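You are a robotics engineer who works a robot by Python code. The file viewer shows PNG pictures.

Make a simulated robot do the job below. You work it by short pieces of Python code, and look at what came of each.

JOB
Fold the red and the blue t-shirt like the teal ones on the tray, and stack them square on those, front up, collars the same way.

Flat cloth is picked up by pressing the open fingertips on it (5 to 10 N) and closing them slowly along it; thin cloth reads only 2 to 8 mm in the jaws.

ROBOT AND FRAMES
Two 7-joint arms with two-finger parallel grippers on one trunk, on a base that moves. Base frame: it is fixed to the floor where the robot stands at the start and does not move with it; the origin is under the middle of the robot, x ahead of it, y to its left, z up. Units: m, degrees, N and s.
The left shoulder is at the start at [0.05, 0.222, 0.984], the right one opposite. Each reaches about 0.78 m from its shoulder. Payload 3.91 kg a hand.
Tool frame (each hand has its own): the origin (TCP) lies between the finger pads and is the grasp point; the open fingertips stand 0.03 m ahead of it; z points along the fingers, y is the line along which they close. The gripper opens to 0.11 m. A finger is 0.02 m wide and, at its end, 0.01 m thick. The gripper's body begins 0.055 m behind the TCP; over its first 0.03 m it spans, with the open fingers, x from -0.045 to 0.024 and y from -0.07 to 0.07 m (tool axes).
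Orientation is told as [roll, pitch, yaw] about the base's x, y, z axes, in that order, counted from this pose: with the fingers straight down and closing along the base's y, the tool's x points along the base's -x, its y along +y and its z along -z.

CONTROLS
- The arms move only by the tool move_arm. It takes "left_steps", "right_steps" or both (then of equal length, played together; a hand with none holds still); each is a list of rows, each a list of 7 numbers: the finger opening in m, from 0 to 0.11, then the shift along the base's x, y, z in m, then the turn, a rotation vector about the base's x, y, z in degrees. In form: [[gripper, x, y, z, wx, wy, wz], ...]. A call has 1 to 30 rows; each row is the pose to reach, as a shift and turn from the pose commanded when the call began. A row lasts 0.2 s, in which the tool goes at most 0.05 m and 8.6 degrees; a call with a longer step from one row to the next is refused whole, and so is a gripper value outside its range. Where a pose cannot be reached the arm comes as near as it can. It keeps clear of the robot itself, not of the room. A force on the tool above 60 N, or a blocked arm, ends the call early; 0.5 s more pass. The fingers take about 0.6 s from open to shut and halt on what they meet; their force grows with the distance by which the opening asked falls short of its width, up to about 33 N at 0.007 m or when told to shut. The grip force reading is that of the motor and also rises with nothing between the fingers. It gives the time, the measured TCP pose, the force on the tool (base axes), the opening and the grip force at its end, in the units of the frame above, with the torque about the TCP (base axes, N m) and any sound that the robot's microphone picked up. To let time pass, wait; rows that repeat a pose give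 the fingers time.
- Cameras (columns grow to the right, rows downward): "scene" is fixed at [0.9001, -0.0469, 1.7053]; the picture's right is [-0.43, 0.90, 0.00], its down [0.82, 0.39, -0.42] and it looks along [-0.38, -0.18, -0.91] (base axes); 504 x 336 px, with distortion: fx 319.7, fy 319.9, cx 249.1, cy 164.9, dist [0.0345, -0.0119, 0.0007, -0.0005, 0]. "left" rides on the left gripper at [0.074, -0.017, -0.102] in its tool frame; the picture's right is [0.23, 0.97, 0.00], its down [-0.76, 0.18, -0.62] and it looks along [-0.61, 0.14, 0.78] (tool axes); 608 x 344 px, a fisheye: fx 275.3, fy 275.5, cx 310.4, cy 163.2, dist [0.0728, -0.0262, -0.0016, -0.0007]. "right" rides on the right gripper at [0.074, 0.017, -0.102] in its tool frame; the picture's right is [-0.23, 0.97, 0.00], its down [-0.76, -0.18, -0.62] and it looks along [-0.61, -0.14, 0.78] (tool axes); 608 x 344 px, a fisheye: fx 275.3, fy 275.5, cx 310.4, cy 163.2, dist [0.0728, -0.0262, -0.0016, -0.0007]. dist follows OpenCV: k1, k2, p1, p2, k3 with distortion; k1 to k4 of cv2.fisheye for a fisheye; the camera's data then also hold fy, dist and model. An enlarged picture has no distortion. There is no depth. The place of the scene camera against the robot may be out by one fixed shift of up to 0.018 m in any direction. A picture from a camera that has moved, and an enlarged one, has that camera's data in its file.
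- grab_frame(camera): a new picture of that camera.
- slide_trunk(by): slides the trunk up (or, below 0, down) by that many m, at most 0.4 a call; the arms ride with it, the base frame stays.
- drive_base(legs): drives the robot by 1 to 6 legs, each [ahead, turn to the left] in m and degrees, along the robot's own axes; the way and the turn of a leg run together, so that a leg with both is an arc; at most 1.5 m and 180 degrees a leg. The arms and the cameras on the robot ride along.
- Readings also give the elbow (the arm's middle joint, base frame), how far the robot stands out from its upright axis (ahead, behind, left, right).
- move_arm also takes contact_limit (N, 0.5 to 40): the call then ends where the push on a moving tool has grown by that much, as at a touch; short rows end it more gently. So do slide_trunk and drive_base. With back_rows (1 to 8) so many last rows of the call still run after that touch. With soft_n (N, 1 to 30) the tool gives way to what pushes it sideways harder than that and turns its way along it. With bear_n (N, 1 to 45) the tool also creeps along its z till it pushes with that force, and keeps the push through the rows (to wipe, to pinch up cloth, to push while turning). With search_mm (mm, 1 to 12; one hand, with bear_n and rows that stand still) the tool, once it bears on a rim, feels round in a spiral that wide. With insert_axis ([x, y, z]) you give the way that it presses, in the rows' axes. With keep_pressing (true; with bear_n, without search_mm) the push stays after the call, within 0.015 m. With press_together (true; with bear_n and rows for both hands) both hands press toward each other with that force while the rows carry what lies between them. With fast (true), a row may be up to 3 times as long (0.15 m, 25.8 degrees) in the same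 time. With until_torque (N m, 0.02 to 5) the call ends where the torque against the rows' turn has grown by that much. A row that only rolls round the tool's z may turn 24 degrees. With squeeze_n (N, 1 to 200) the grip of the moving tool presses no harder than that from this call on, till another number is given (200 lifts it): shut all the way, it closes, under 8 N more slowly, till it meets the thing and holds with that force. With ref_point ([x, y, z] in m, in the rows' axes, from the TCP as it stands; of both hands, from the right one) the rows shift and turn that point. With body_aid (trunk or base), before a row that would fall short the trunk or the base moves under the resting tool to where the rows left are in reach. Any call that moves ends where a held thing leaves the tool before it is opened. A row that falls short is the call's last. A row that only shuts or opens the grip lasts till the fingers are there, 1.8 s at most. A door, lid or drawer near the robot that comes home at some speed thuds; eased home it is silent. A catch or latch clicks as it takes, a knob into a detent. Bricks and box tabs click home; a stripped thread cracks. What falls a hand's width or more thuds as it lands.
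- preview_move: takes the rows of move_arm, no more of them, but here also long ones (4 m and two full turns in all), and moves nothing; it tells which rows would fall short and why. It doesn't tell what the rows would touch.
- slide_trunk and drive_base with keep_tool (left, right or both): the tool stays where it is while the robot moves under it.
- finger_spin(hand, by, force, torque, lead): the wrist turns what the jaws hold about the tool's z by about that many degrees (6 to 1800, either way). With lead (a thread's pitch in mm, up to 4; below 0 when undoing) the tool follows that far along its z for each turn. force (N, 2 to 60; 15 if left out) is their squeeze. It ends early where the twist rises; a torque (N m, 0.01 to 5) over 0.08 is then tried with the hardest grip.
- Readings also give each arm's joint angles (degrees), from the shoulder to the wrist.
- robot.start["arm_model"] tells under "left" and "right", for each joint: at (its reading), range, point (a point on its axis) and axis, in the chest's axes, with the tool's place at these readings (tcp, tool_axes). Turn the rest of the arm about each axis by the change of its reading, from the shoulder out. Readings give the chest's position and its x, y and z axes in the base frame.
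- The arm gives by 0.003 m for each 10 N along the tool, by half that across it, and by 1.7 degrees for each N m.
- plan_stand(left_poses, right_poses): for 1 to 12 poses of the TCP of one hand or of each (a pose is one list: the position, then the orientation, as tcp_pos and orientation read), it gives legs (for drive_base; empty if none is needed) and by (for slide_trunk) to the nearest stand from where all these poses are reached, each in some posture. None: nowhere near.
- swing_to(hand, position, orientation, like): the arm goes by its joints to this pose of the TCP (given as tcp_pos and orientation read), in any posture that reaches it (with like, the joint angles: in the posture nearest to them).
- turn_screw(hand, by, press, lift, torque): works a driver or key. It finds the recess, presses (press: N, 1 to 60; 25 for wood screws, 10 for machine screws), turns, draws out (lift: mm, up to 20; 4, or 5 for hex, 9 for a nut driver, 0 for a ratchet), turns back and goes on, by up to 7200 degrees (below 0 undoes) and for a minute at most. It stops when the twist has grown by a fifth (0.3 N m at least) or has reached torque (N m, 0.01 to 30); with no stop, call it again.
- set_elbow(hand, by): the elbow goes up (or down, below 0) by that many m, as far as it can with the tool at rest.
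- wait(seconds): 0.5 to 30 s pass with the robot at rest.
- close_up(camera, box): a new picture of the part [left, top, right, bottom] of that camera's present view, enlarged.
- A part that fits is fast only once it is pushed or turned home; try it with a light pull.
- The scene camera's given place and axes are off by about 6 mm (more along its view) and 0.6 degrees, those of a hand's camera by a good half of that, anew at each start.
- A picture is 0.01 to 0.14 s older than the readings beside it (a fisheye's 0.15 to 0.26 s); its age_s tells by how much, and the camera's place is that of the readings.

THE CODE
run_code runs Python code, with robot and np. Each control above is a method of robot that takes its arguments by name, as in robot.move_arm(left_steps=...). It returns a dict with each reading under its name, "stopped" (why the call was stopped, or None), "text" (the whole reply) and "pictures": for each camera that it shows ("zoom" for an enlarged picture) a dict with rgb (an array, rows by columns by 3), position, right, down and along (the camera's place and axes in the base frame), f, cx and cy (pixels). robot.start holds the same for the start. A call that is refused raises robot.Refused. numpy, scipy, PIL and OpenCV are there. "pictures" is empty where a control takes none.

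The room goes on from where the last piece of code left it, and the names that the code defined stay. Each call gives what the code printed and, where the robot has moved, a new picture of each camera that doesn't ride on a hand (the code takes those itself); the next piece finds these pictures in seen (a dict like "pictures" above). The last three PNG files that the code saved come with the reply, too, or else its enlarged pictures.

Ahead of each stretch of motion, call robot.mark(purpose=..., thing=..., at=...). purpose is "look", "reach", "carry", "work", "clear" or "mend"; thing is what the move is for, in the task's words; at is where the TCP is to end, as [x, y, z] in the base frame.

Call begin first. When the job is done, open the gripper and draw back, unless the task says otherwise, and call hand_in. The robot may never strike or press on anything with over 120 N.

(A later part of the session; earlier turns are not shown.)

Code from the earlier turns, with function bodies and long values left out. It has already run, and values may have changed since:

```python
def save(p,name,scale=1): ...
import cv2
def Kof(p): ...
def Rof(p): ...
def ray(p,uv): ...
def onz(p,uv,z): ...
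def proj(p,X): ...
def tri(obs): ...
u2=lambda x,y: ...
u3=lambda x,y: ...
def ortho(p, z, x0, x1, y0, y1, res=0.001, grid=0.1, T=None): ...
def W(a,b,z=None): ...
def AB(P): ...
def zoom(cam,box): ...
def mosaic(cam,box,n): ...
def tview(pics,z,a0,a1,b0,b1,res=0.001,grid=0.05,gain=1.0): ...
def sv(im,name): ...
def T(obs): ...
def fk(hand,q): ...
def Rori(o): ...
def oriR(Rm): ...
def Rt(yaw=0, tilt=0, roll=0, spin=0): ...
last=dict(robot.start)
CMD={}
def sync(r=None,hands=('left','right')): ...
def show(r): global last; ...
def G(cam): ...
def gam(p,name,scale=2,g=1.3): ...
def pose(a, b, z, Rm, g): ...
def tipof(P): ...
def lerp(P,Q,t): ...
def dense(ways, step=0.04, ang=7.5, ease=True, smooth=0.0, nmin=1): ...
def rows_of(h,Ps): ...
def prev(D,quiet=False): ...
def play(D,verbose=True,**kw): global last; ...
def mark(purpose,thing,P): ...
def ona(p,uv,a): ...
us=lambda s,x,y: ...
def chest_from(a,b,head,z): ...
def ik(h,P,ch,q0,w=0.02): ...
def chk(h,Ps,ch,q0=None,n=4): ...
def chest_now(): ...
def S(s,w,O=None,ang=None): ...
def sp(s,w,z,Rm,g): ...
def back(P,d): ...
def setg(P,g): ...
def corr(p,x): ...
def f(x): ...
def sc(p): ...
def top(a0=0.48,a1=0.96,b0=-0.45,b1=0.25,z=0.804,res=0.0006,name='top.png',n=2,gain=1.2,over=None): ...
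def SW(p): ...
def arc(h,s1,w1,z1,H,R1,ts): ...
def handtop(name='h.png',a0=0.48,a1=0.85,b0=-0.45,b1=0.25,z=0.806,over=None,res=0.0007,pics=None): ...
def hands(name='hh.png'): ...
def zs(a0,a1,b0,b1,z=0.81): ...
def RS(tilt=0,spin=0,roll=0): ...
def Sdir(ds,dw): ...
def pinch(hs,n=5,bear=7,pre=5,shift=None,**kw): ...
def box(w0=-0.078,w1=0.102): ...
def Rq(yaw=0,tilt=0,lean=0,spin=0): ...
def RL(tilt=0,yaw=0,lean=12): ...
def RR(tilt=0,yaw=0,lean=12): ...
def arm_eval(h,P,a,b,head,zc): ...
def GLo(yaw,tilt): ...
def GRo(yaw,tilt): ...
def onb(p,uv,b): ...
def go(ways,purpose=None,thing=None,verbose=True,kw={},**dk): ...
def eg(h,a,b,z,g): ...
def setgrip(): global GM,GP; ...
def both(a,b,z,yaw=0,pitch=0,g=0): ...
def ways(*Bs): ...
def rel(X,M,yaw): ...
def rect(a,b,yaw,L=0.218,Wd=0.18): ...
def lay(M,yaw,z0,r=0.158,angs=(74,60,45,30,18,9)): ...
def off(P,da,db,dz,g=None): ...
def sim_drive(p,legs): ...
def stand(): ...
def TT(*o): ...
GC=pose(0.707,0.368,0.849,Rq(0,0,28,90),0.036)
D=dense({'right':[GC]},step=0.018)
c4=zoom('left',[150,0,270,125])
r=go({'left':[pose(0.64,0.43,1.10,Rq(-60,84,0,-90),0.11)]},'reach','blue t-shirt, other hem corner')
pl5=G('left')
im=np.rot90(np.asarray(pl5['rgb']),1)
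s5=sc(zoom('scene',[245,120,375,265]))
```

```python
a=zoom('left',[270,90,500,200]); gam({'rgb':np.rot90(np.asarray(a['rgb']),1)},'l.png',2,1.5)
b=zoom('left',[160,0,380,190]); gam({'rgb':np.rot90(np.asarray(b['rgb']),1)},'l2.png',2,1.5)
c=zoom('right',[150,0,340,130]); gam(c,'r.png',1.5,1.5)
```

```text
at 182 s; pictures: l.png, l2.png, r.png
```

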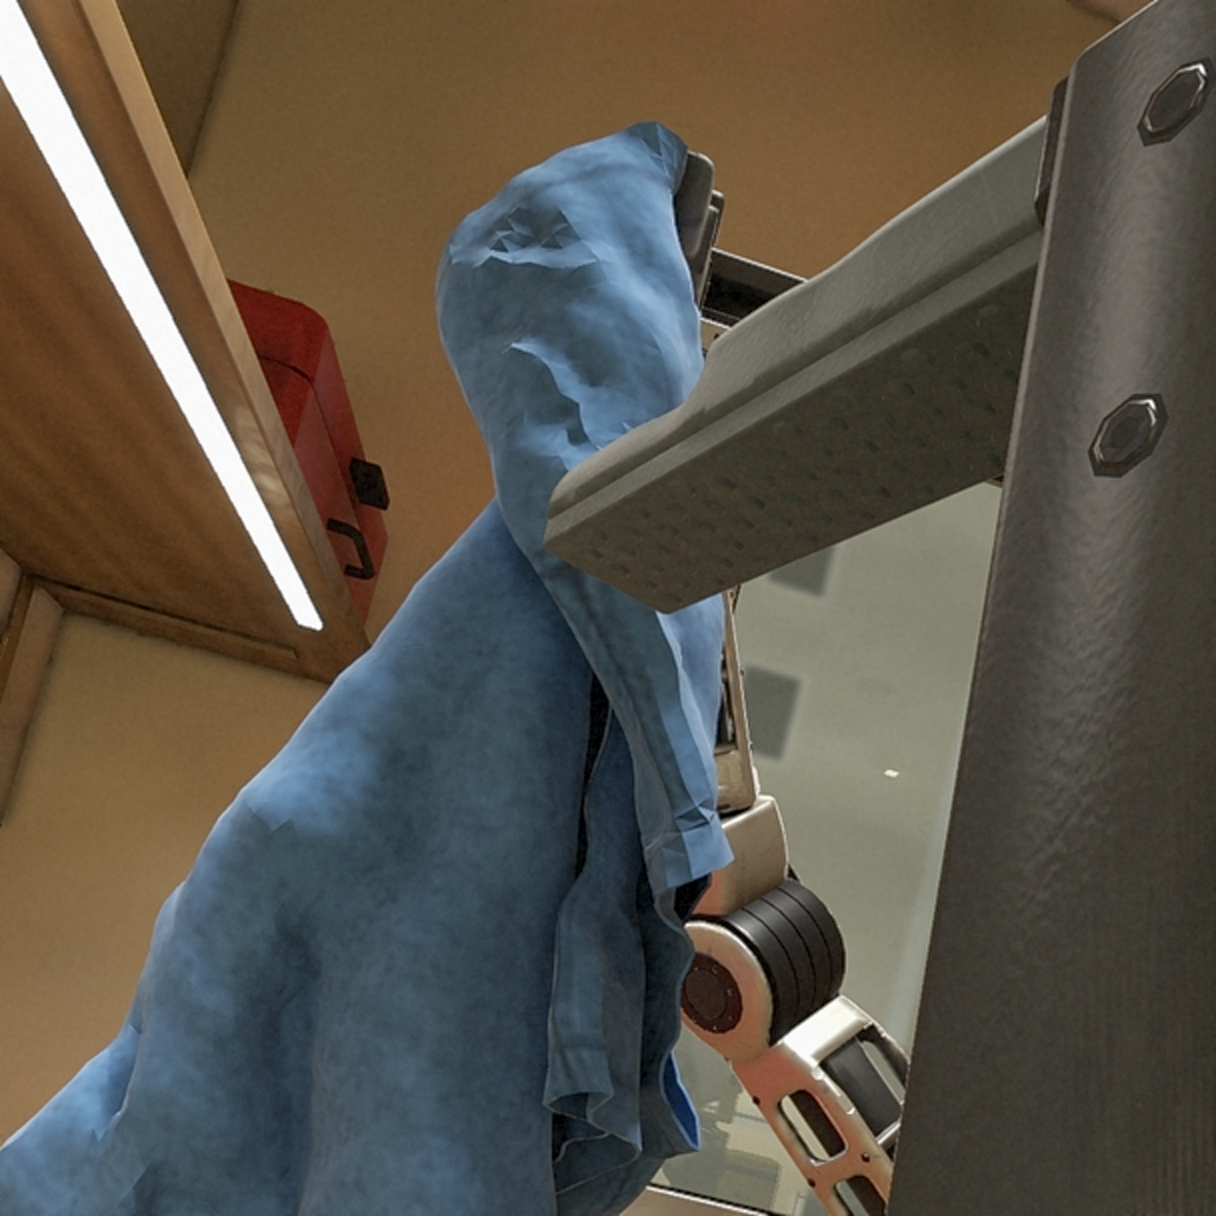

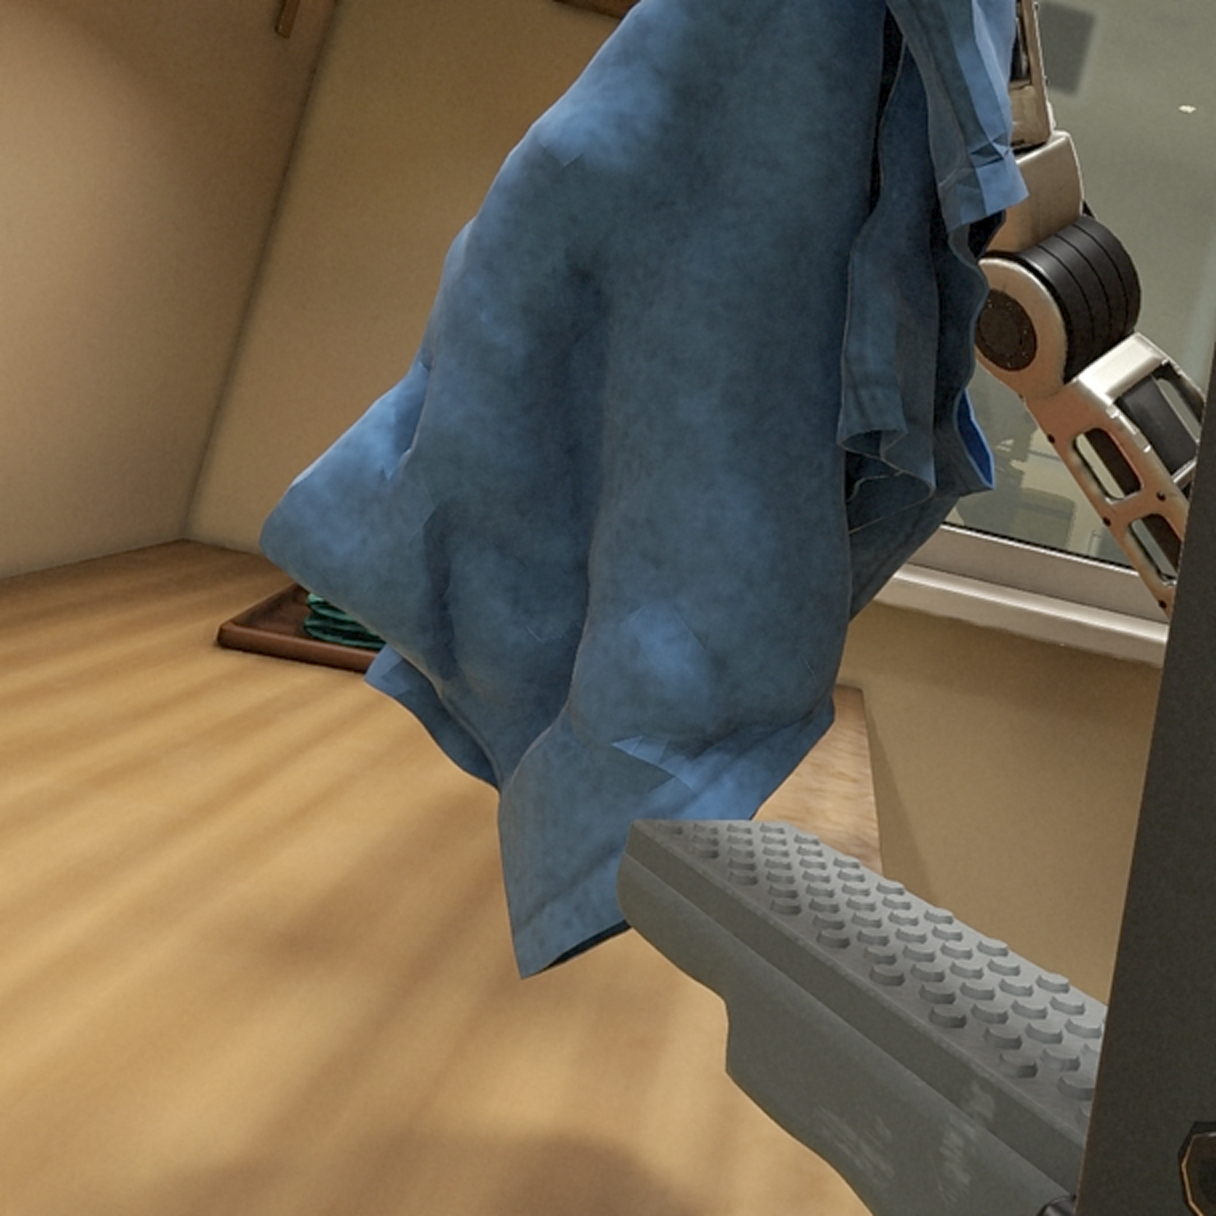

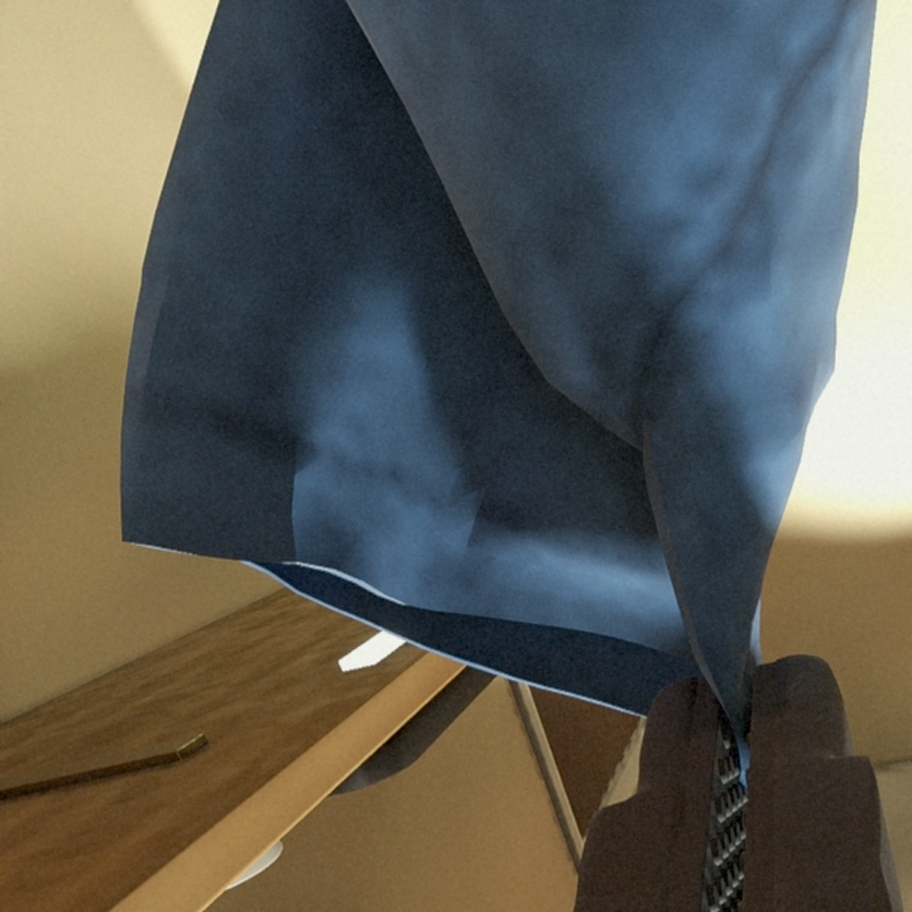

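```python
pS=sc(G('scene')); gam(pS,'s.png',2.5,1.4)
pL,pR=hands()
for h in CMD: print(h,tipof(CMD[h]).round(3),CMD[h][2])
print(AB(pL['position']),AB(pR['position']),AB(pS['position']))
P=np.array([W(a,b,z) for a in (0.5,0.85) for b in (0.0,0.42) for z in (0.82,1.42)]); uv=proj(pS,P); print(uv.round())
```

```text
left [0.64 0.43 1.1 ] 0.11
right [0.665 0.2   1.37 ] 0.0
[0.63648839 0.58197747 1.0973    ] [0.64805136 0.05599497 1.3189    ] [0.86592321 0.24110468 1.70484532]
[[279. 153.]
 [316. -42.]
 [395. 253.]
 [654. 158.]
 [193. 235.]
 [ 97. 116.]
 [309. 362.]
 [463. 504.]]
at 182 s; pictures: s.png, hh.png
```

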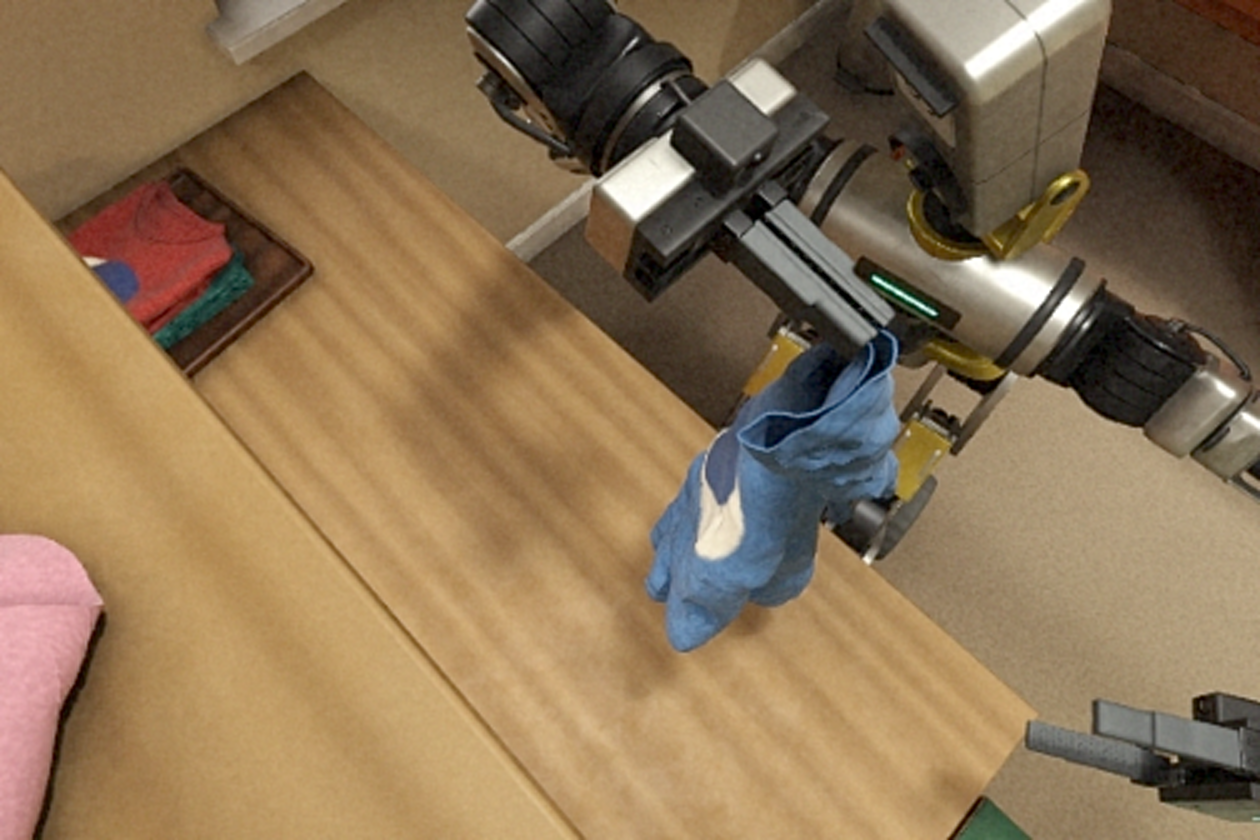

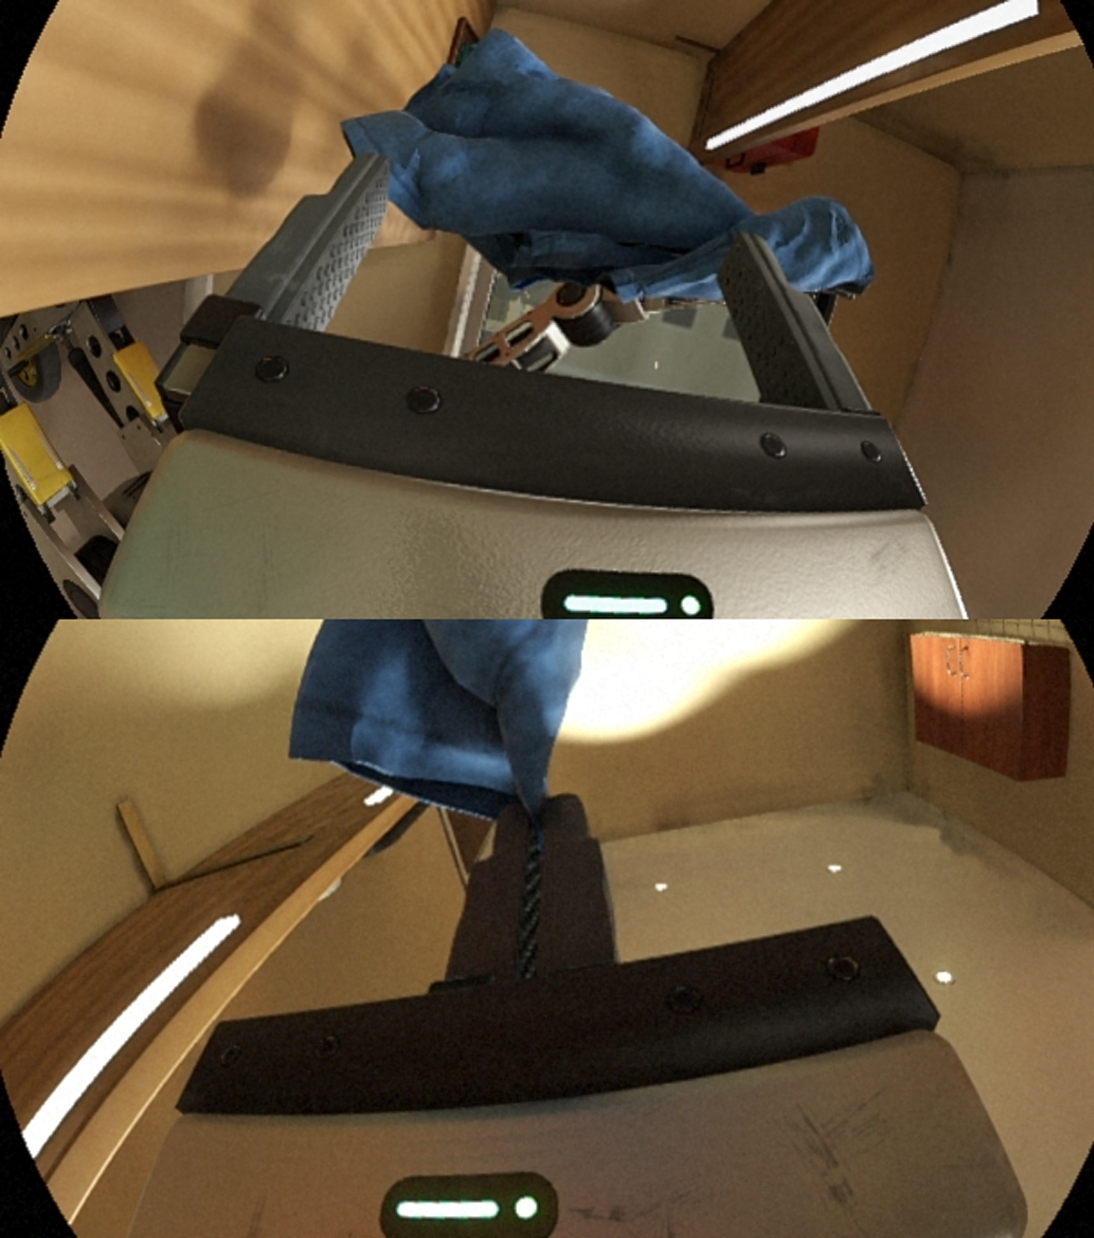

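```python
zS=sc(zoom('scene',[245,120,385,270])); gam(zS,'zs.png',2,1.6); print(zS['rgb'].shape)
zL=zoom('left',[170,0,500,200]); print(zL['rgb'].shape)
im=(255*(np.asarray(zL['rgb'])/255.)**(1/1.7)).astype(np.uint8)
im=cv2.resize(im,None,fx=2,fy=2,interpolation=cv2.INTER_CUBIC)
sv(np.ascontiguousarray(np.rot90(im,1)),'zl.png')
```

```text
(332, 504, 3)
(608, 608, 3)
at 182 s; pictures: zs.png, zl.png
```

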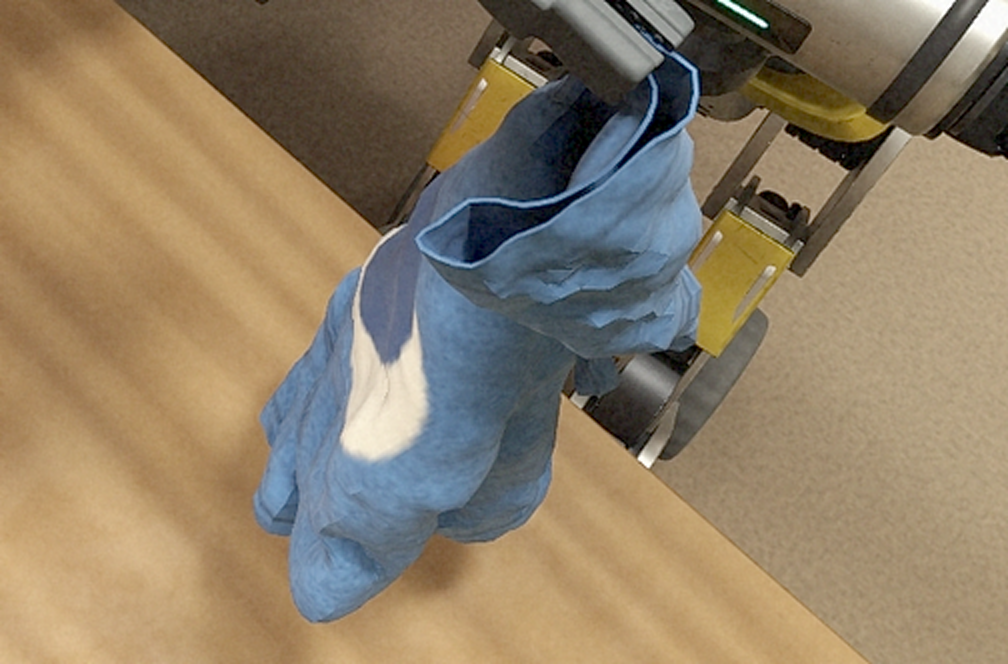

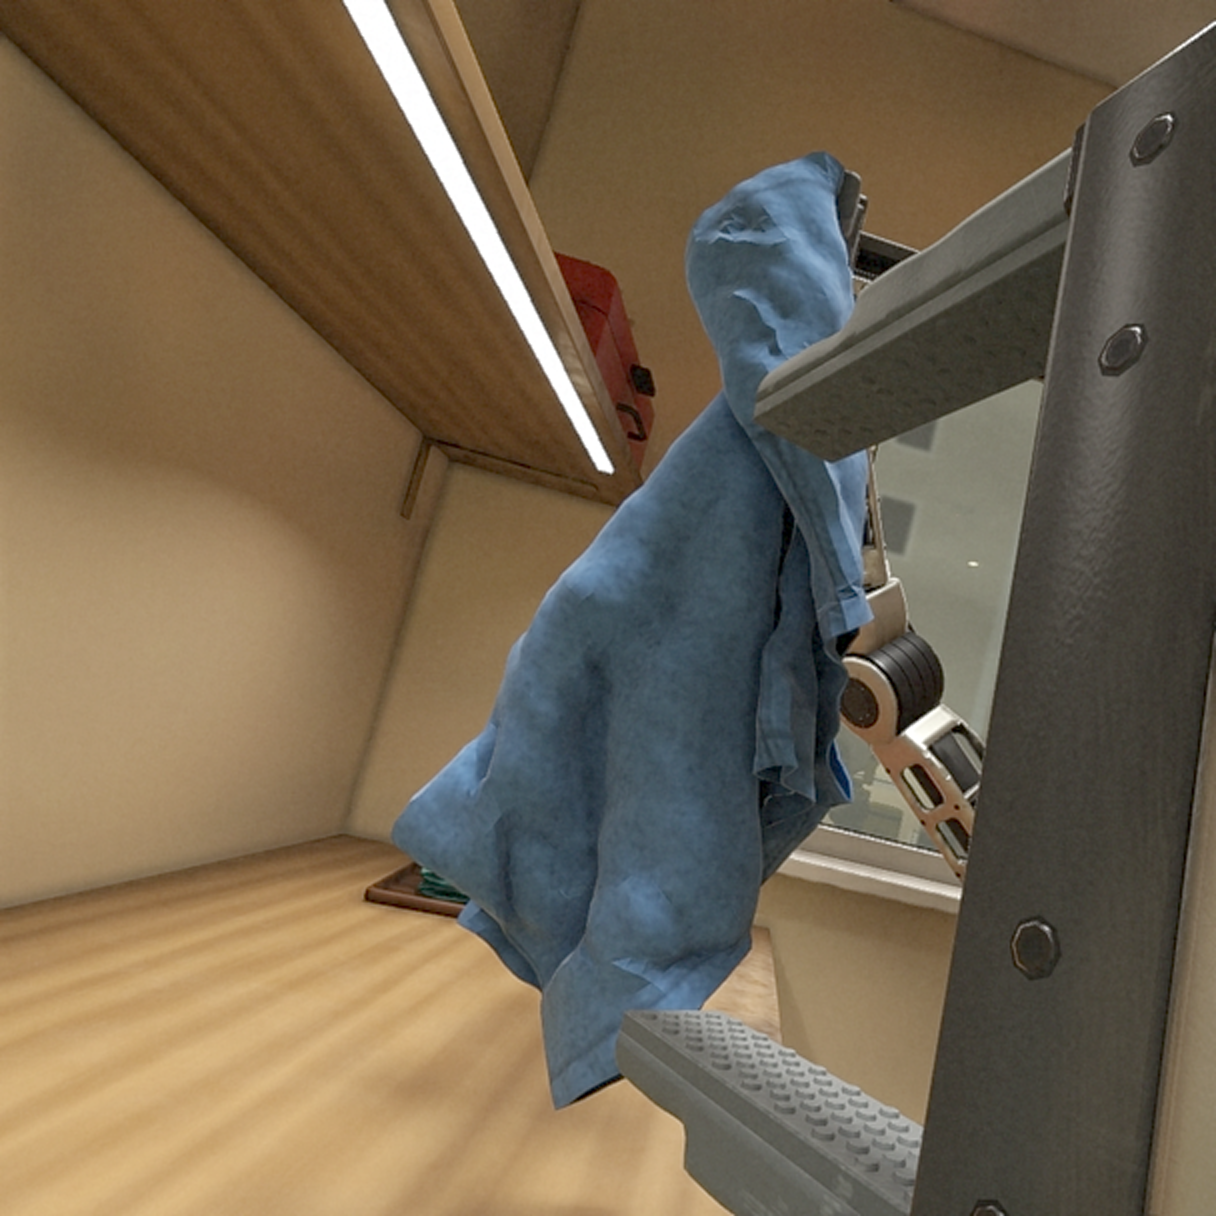

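```python
def rl(x,y): return (1215-y,x)
feat={'A bulge':((318,620),(393,832)),'B low':((480,540),(555,1105)),'C':((257,505),(460,915)),'D':((600,390),(850,625)),'E':((548,490),(750,945)),'cuffcorner':((418,238),(690,250)),'F':((262,420),(520,640))}
for k,(s,l) in feat.items():
    print(k,TT((zS,2,s),(zL,2,rl(*l))))
for k,l in {'B':(555,1105),'E':(750,945),'G':(848,800),'H':(760,770),'D':(850,625),'C':(460,915)}.items():
    print(k,[tuple(onb(zL,us(2,*rl(*l)),b)) for b in (0.14,0.2,0.26)])
```

```text
A bulge (array([0.773, 0.212, 1.023]), [0.0017, 0.0017])
B low (array([0.673, 0.241, 0.937]), [0.0037, 0.0037])
C (array([0.751, 0.15 , 0.978]), [0.0052, 0.0052])
D (array([0.624, 0.238, 1.15 ]), [0.0185, 0.0185])
E (array([0.63 , 0.248, 1.012]), [0.0152, 0.0152])
cuffcorner (array([0.723, 0.174, 1.334]), [0.004, 0.004])
F (array([0.754, 0.147, 1.123]), [0.0108, 0.0108])
B [(np.float64(0.688), np.float64(0.14), np.float64(0.888)), (np.float64(0.681), np.float64(0.2), np.float64(0.916)), (np.float64(0.674), np.float64(0.26), np.float64(0.945))]
E [(np.float64(0.609), np.float64(0.14), np.float64(0.99)), (np.float64(0.613), np.float64(0.2), np.float64(1.005)), (np.float64(0.617), np.float64(0.26), np.float64(1.019))]
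G [(np.float64(0.576), np.float64(0.14), np.float64(1.079)), (np.float64(0.584), np.float64(0.2), np.float64(1.082)), (np.float64(0.592), np.float64(0.26), np.float64(1.084))]
H [(np.float64(0.627), np.float64(0.14), np.float64(1.084)), (np.float64(0.629), np.float64(0.2), np.float64(1.086)), (np.float64(0.63), np.float64(0.26), np.float64(1.088))]
D [(np.float64(0.599), np.float64(0.14), np.float64(1.174)), (np.float64(0.604), np.float64(0.2), np.float64(1.164)), (np.float64(0.609), np.float64(0.26), np.float64(1.153))]
C [(np.float64(0.759), np.float64(0.14), np.float64(0.974)), (np.float64(0.743), np.float64(0.2), np.float64(0.991)), (np.float64(0.726), np.float64(0.26), np.float64(1.007))]
at 182 s; pictures: none, as the robot has not moved
```

```python
def rz(box,name,g=1.9):
    z=zoom('left',box); im=(255*(np.asarray(z['rgb'])/255.)**(1/g)).astype(np.uint8)
    im=cv2.resize(im,None,fx=2,fy=2,interpolation=cv2.INTER_CUBIC); sv(np.ascontiguousarray(np.rot90(im,1)),name); return z
z1=rz([265,100,415,190],'z1.png'); z2=rz([180,5,300,135],'z2.png')
z3=sc(zoom('scene',[255,185,345,265])); gam(z3,'z3.png',2.4,1.7)
```

```text
at 182 s; pictures: z1.png, z2.png, z3.png
```

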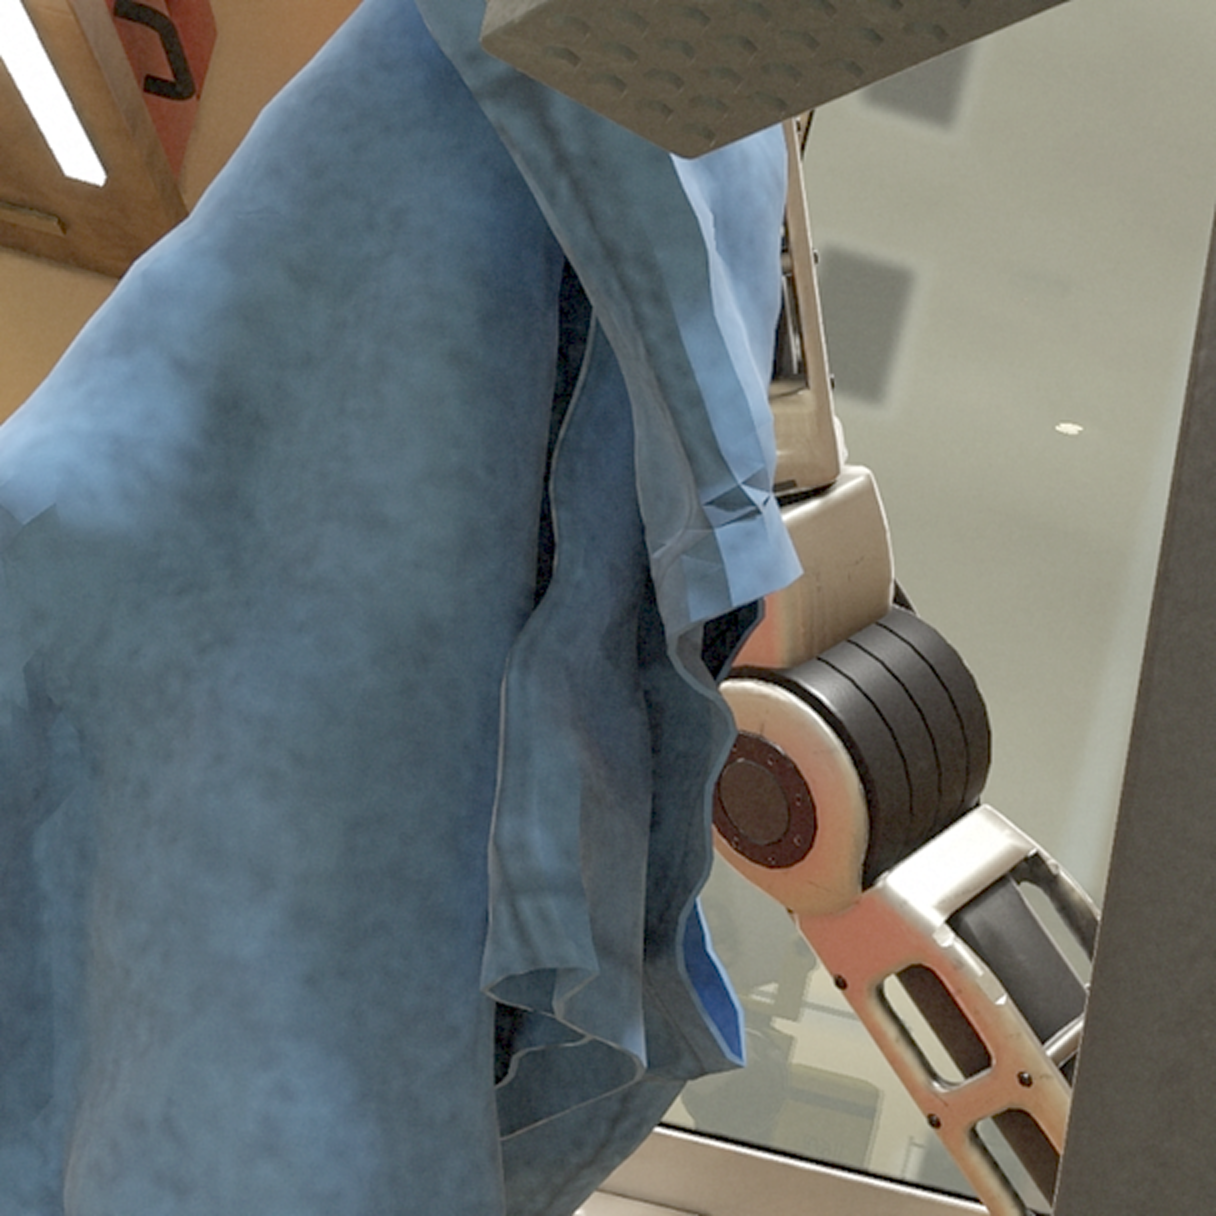

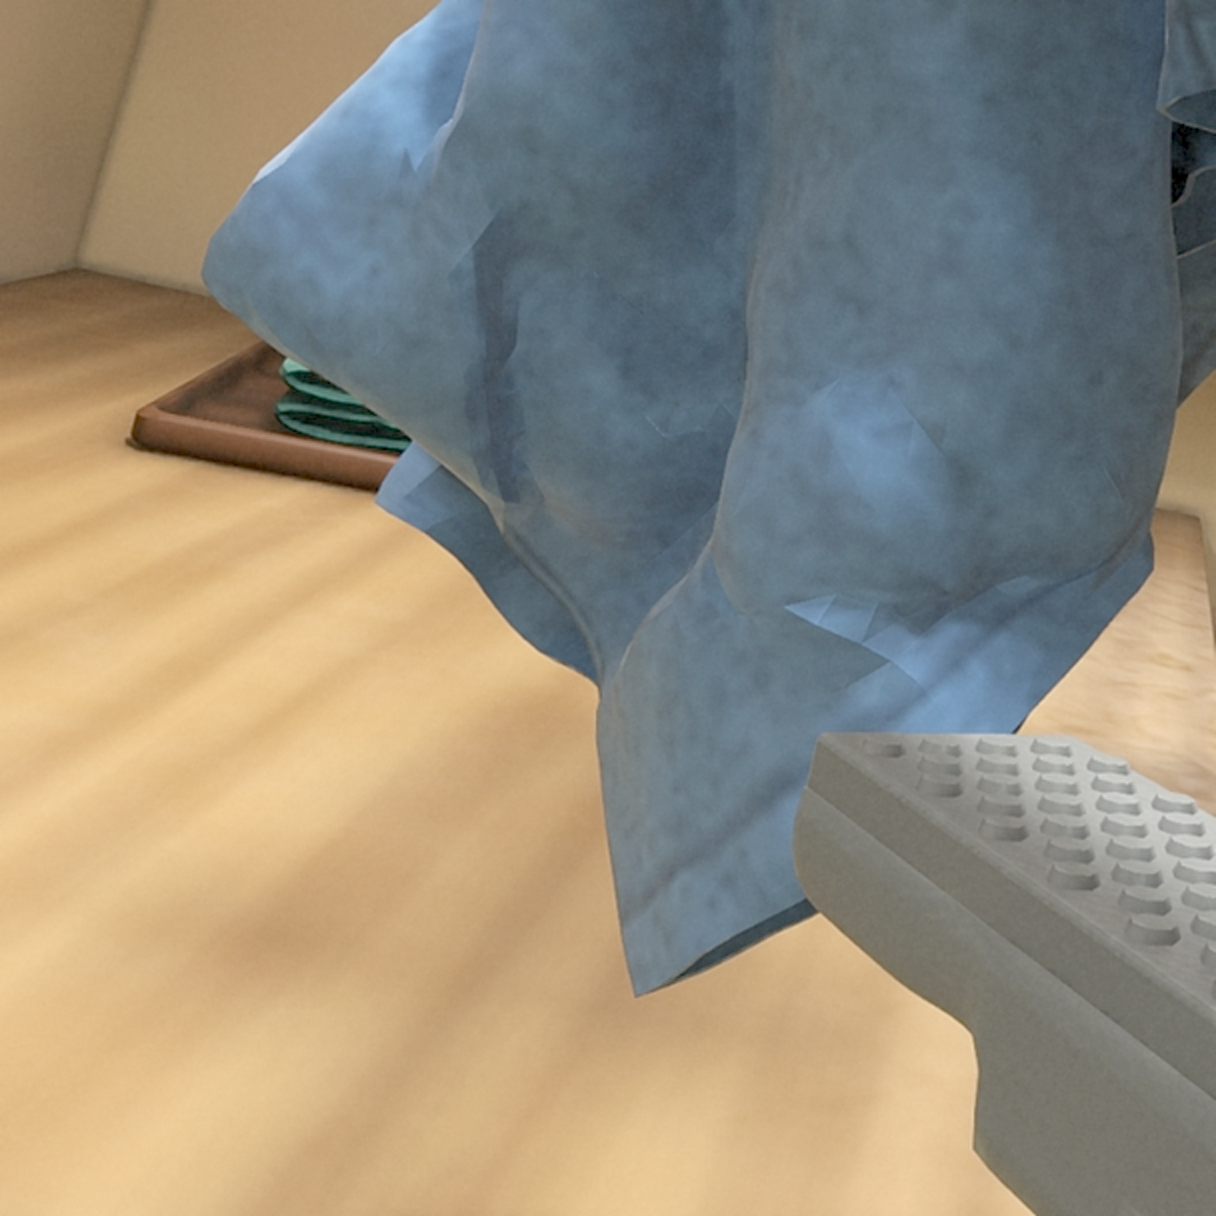

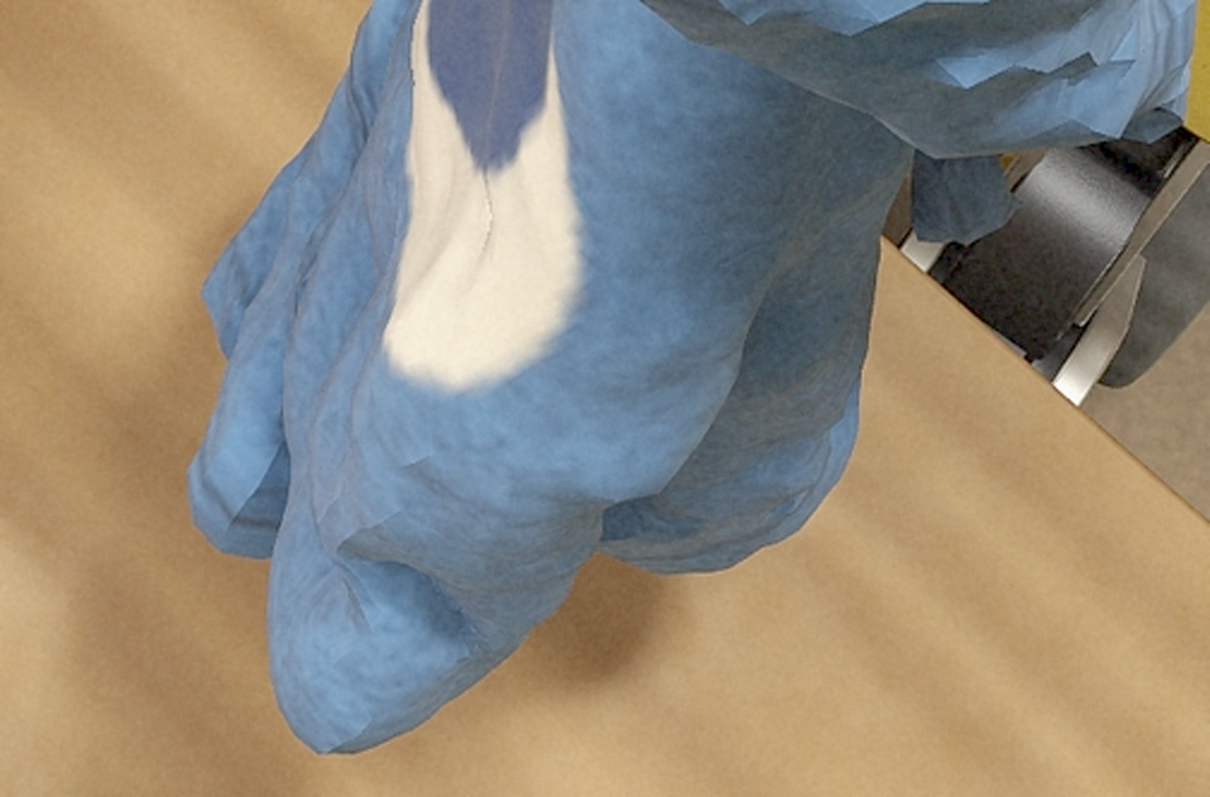

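```python
zR=zoom('right',[150,0,340,130]); im=(255*(np.asarray(zR['rgb'])/255.)**(1/2.0)).astype(np.uint8)
sv(np.ascontiguousarray(cv2.resize(im,None,fx=1.8,fy=1.8,interpolation=cv2.INTER_CUBIC)[::-1,::-1]),'z1.png')
z4=sc(zoom('scene',[20,65,110,145])); gam(z4,'z2.png',2.2,1.4)
z5=sc(zoom('scene',[288,125,368,205])); gam(z5,'z3.png',2.2,1.5)
```

```text
at 182 s; pictures: z1.png, z2.png, z3.png
```

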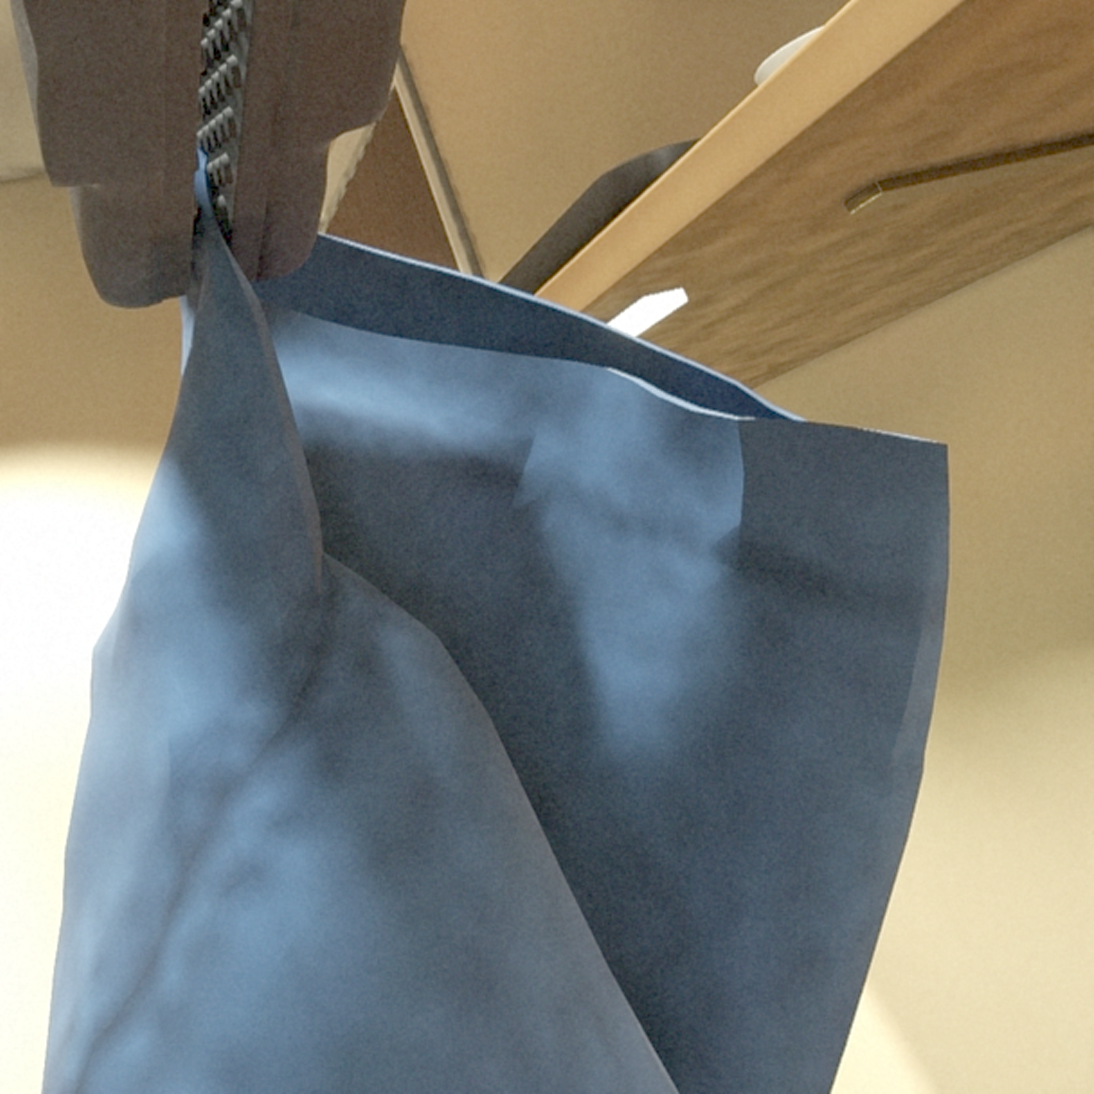

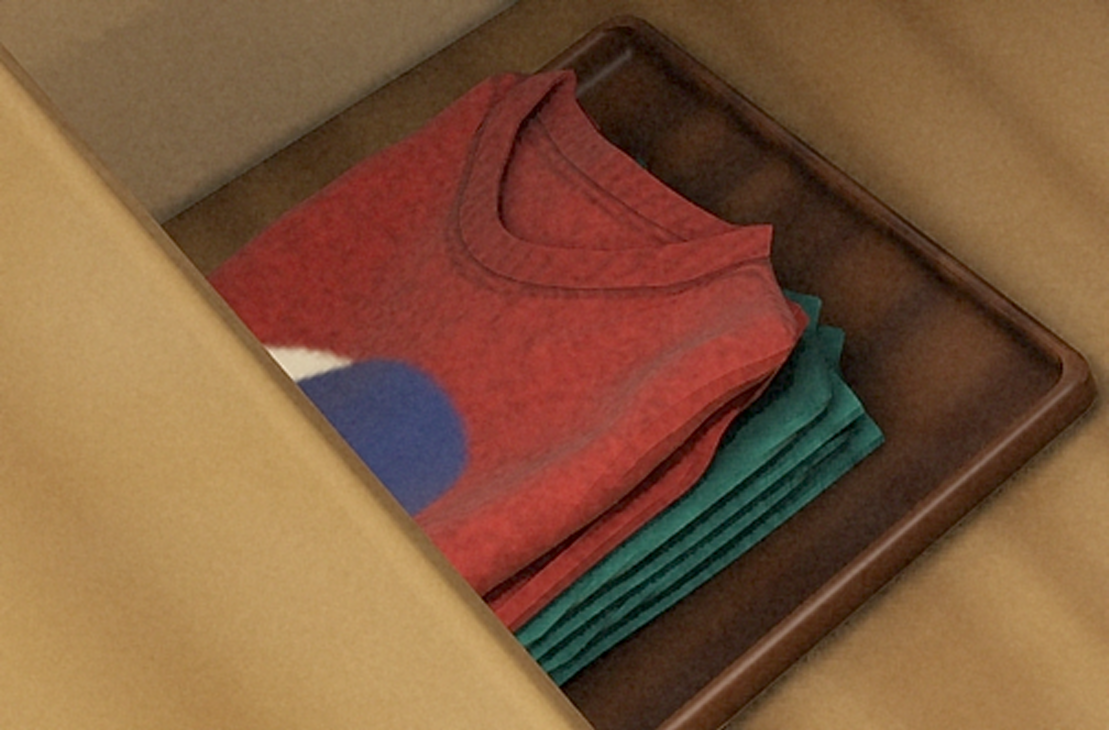

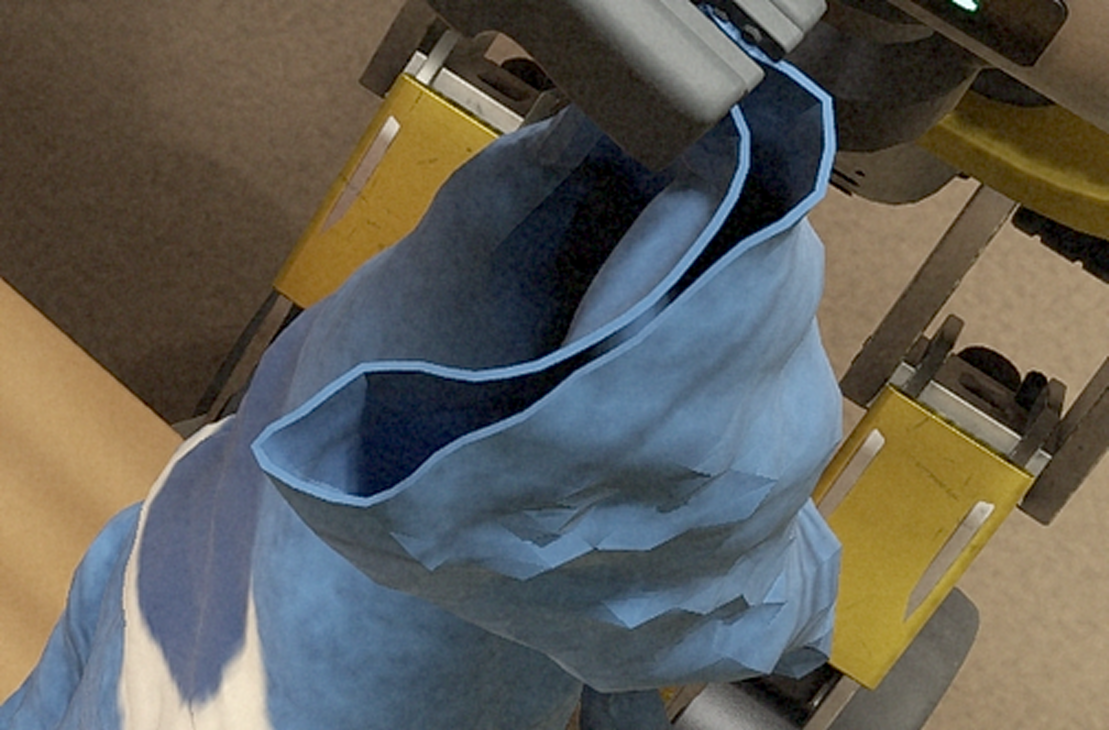

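```python
print('D',TT((z3,2.4,(1183,125)),(z1,2,rl(800,575))), TT((z5,2.2,(830,660)),(z1,2,rl(800,575))),TT((z5,2.2,(800,677)),(z1,2,rl(690,618))))
print('H',TT((z3,2.4,(1020,205)),(z1,2,rl(597,972))),TT((z3,2.4,(918,238)),(z1,2,rl(485,990))))
am=robot.start['arm_model']['left']
print([ (j['range']) for j in am['joints']] if 'joints' in am else am)
```

```text
D (array([0.602, 0.252, 1.159]), [0.0029, 0.0029]) (array([0.602, 0.251, 1.159]), [0.0027, 0.0027]) (array([0.612, 0.249, 1.151]), [0.0032, 0.0032])
H (array([0.612, 0.239, 1.093]), [0.0023, 0.0023]) (array([0.629, 0.229, 1.086]), [0.0022, 0.0022])
{'at': [135.53, 3.48, -104.25, 69.66, 135.97, -97.21, 63.3], 'range': [[-66.0, 170.0], [-23.0, 147.0], [-147.0, 147.0], [2.0, 144.0], [-164.0, 164.0], [-115.0, 115.0], [-172.0, 172.0]], 'point': [[0.05, 0.1578, 0.0], [0.05, 0.2222, 0.0], [0.1124, 0.2277, 0.0636], [0.2624, 0.2209, 0.2094], [0.3152, 0.1472, 0.2352], [0.4026, -0.0264, 0.2597], [0.4026, -0.0264, 0.2047]], 'axis': [[0.0, -1.0, 0.0], [-0.7136, 0.0, 0.7006], [-0.6993, -0.0607, -0.7123], [0.6812, 0.2458, -0.6896], [-0.4464, 0.886, -0.1252], [-0.8931, -0.45, 0.0001], [0.0002, -0.0002, 1.0]], 'slides': [False, False, False, False, False, False, False], 'tcp': [0.4026, -0.0263, 0.0697], 'tool_axes': [[-1.0, -0.0006, 0.0002], [-0.0006, 1.0, 0.0002], [-0.0002, 0.0002, -1.0]]}
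at 182 s; pictures: none, as the robot has not moved
```

```python
ch=chest_now()
for spin in (-90,):
    for yaw in (15,):
        Ps=[CMD['left'],pose(0.585,0.345,1.172,Rq(yaw,0,-84,spin),0.05),pose(0.613,0.226,1.165,Rq(yaw,0,-84,spin),0.05),
            pose(0.60,0.29,1.27,Rq(0,0,-55,spin),0),pose(0.48,0.29,1.22,Rq(0,0,-45,spin),0),pose(0.48,0.29,1.05,Rq(0,0,-45,spin),0),pose(0.7,0.29,0.95,Rq(0,25,-35,spin),0),pose(0.85,0.29,0.9,Rq(0,40,-25,spin),0)]
        print(spin,yaw); chk('left',Ps,ch)
Ps=[CMD['right'],pose(0.60,-0.05,1.35,Rq(0,0,60,90),0),pose(0.48,-0.05,1.30,Rq(0,0,55,90),0),pose(0.48,-0.05,1.13,Rq(0,0,50,90),0),pose(0.75,-0.05,0.98,Rq(0,25,40,90),0),pose(0.93,-0.05,0.92,Rq(0,45,30,90),0)]
chk('right',Ps,ch)
print(last['stands out'])
```

```text
-90 15
  left [0.64 0.43 1.1 ] err 0.0mm 0.0deg [ 106.   83.  -81.   97.  161.  -59. -146.] elb [0.27 0.64 1.  ] wr [0.53 0.62 1.12]
  left [0.585 0.345 1.172] err 0.0mm 0.0deg [103.  74. -63. 100. 161. -64. -42.] elb [0.32 0.63 1.01] wr [0.53 0.56 1.19]
  left [0.613 0.226 1.165] err 0.0mm 0.0deg [107.  60. -69. 108. 151. -45. -34.] elb [0.38 0.61 1.04] wr [0.56 0.44 1.19]
  left [0.6  0.29 1.27] err 0.0mm 0.0deg [ 132.   31.  -72.   46.  149. -109.  -37.] elb [0.43 0.5  1.16] wr [0.6  0.47 1.4 ]
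  left [0.48 0.29 1.22] err 0.0mm 0.0deg [ 136.   49.  -70.   83.  155. -103.  -22.] elb [0.37 0.57 1.14] wr [0.48 0.45 1.38]
  left [0.48 0.29 1.05] err 0.0mm 0.0deg [120.  70. -74. 118. 149. -84. -32.] elb [0.32 0.62 1.05] wr [0.48 0.45 1.21]
  left [0.7  0.29 0.95] err 0.0mm 0.0deg [106.  54. -86. 102. 115. -64. -56.] elb [0.41 0.59 1.04] wr [0.62 0.42 1.11]
  left [0.85 0.29 0.9 ] err 0.0mm 0.0deg [100.  37. -92.  80.  97. -49. -64.] elb [0.48 0.53 1.02] wr [0.72 0.38 1.05]
  right [0.665 0.2   1.37 ] err 0.0mm 0.0deg [130.  14. -60.  41. 137. -73. -25.] elb [ 0.53 -0.13  1.18] wr [ 0.66 -0.02  1.41]
  right [ 0.6  -0.05  1.35] err 1.1mm 1.3deg [ 152.   34.  -94.   33.  161. -112.  -34.] elb [ 0.45 -0.23  1.21] wr [ 0.6  -0.24  1.46]
  right [ 0.48 -0.05  1.3 ] err 0.0mm 0.0deg [ 158.   54.  -85.   73.  161. -103.  -14.] elb [ 0.41 -0.32  1.16] wr [ 0.48 -0.23  1.43]
  right [ 0.48 -0.05  1.13] err 0.0mm 0.0deg [150.  78. -88. 113. 157. -90. -18.] elb [ 0.38 -0.38  1.05] wr [ 0.48 -0.22  1.27]
  right [ 0.75 -0.05  0.98] err 0.0mm 0.0deg [ 124.   67. -104.   99.  125.  -63.  -62.] elb [ 0.45 -0.35  1.05] wr [ 0.68 -0.19  1.13]
  right [ 0.93 -0.05  0.92] err 0.0mm 0.0deg [ 108.   48. -106.   72.  114.  -40.  -79.] elb [ 0.53 -0.28  1.04] wr [ 0.8  -0.16  1.05]
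[0.49, 0.29, 0.57, 0.35]
at 182 s; pictures: none, as the robot has not moved
```

```python
RD=Rq(12,0,-84,-90)
go({'left':[pose(0.587,0.345,1.174,RD,0.05)]},'reach','blue t-shirt, hem corner')
pL2=G('left'); gam({'rgb':pL2['rgb'][::-1,::-1]},'l.png',2,1.5)
zL2=zoom('left',[190,20,420,230]); gam({'rgb':zL2['rgb'][::-1,::-1]},'z1.png',1.8,1.8); print(zL2['rgb'].shape)
zS2=sc(zoom('scene',[270,125,420,245])); gam(zS2,'z2.png',2.2,1.5)
```

```text
t 185.5 stopped None base [0.2591, 0.0281, -12.6] chest z 0.9809 out [0.49, 0.29, 0.56, 0.34]
  left ab [0.5813 0.3746 1.1772] tip [0.5875 0.3455 1.1741] z [ 0.21 -0.97 -0.1 ] F [-0.6, 0.0, -1.2] w 0.0495 g 0.1 q [107.0, 71.9, -68.0, 96.3, 164.1, -67.2, -45.3] elb [0.32 0.63 1.02]
  right ab [0.6656 0.1704 1.3751] tip [0.6656 0.1999 1.3698] z [ 0.    0.98 -0.18] F [-3.9, -1.8, -1.7] w 0.0027 g 3.3 q [129.8, 13.2, -60.4, 40.3, 137.4, -73.8, -25.8] elb [ 0.53 -0.13  1.18]
["left joints allow a turn about the tool's z of: [160.0, -210.0]", 'stops so far: 1']
(608, 608, 3)
at 186 s; pictures: scene, l.png, z1.png, z2.png
```

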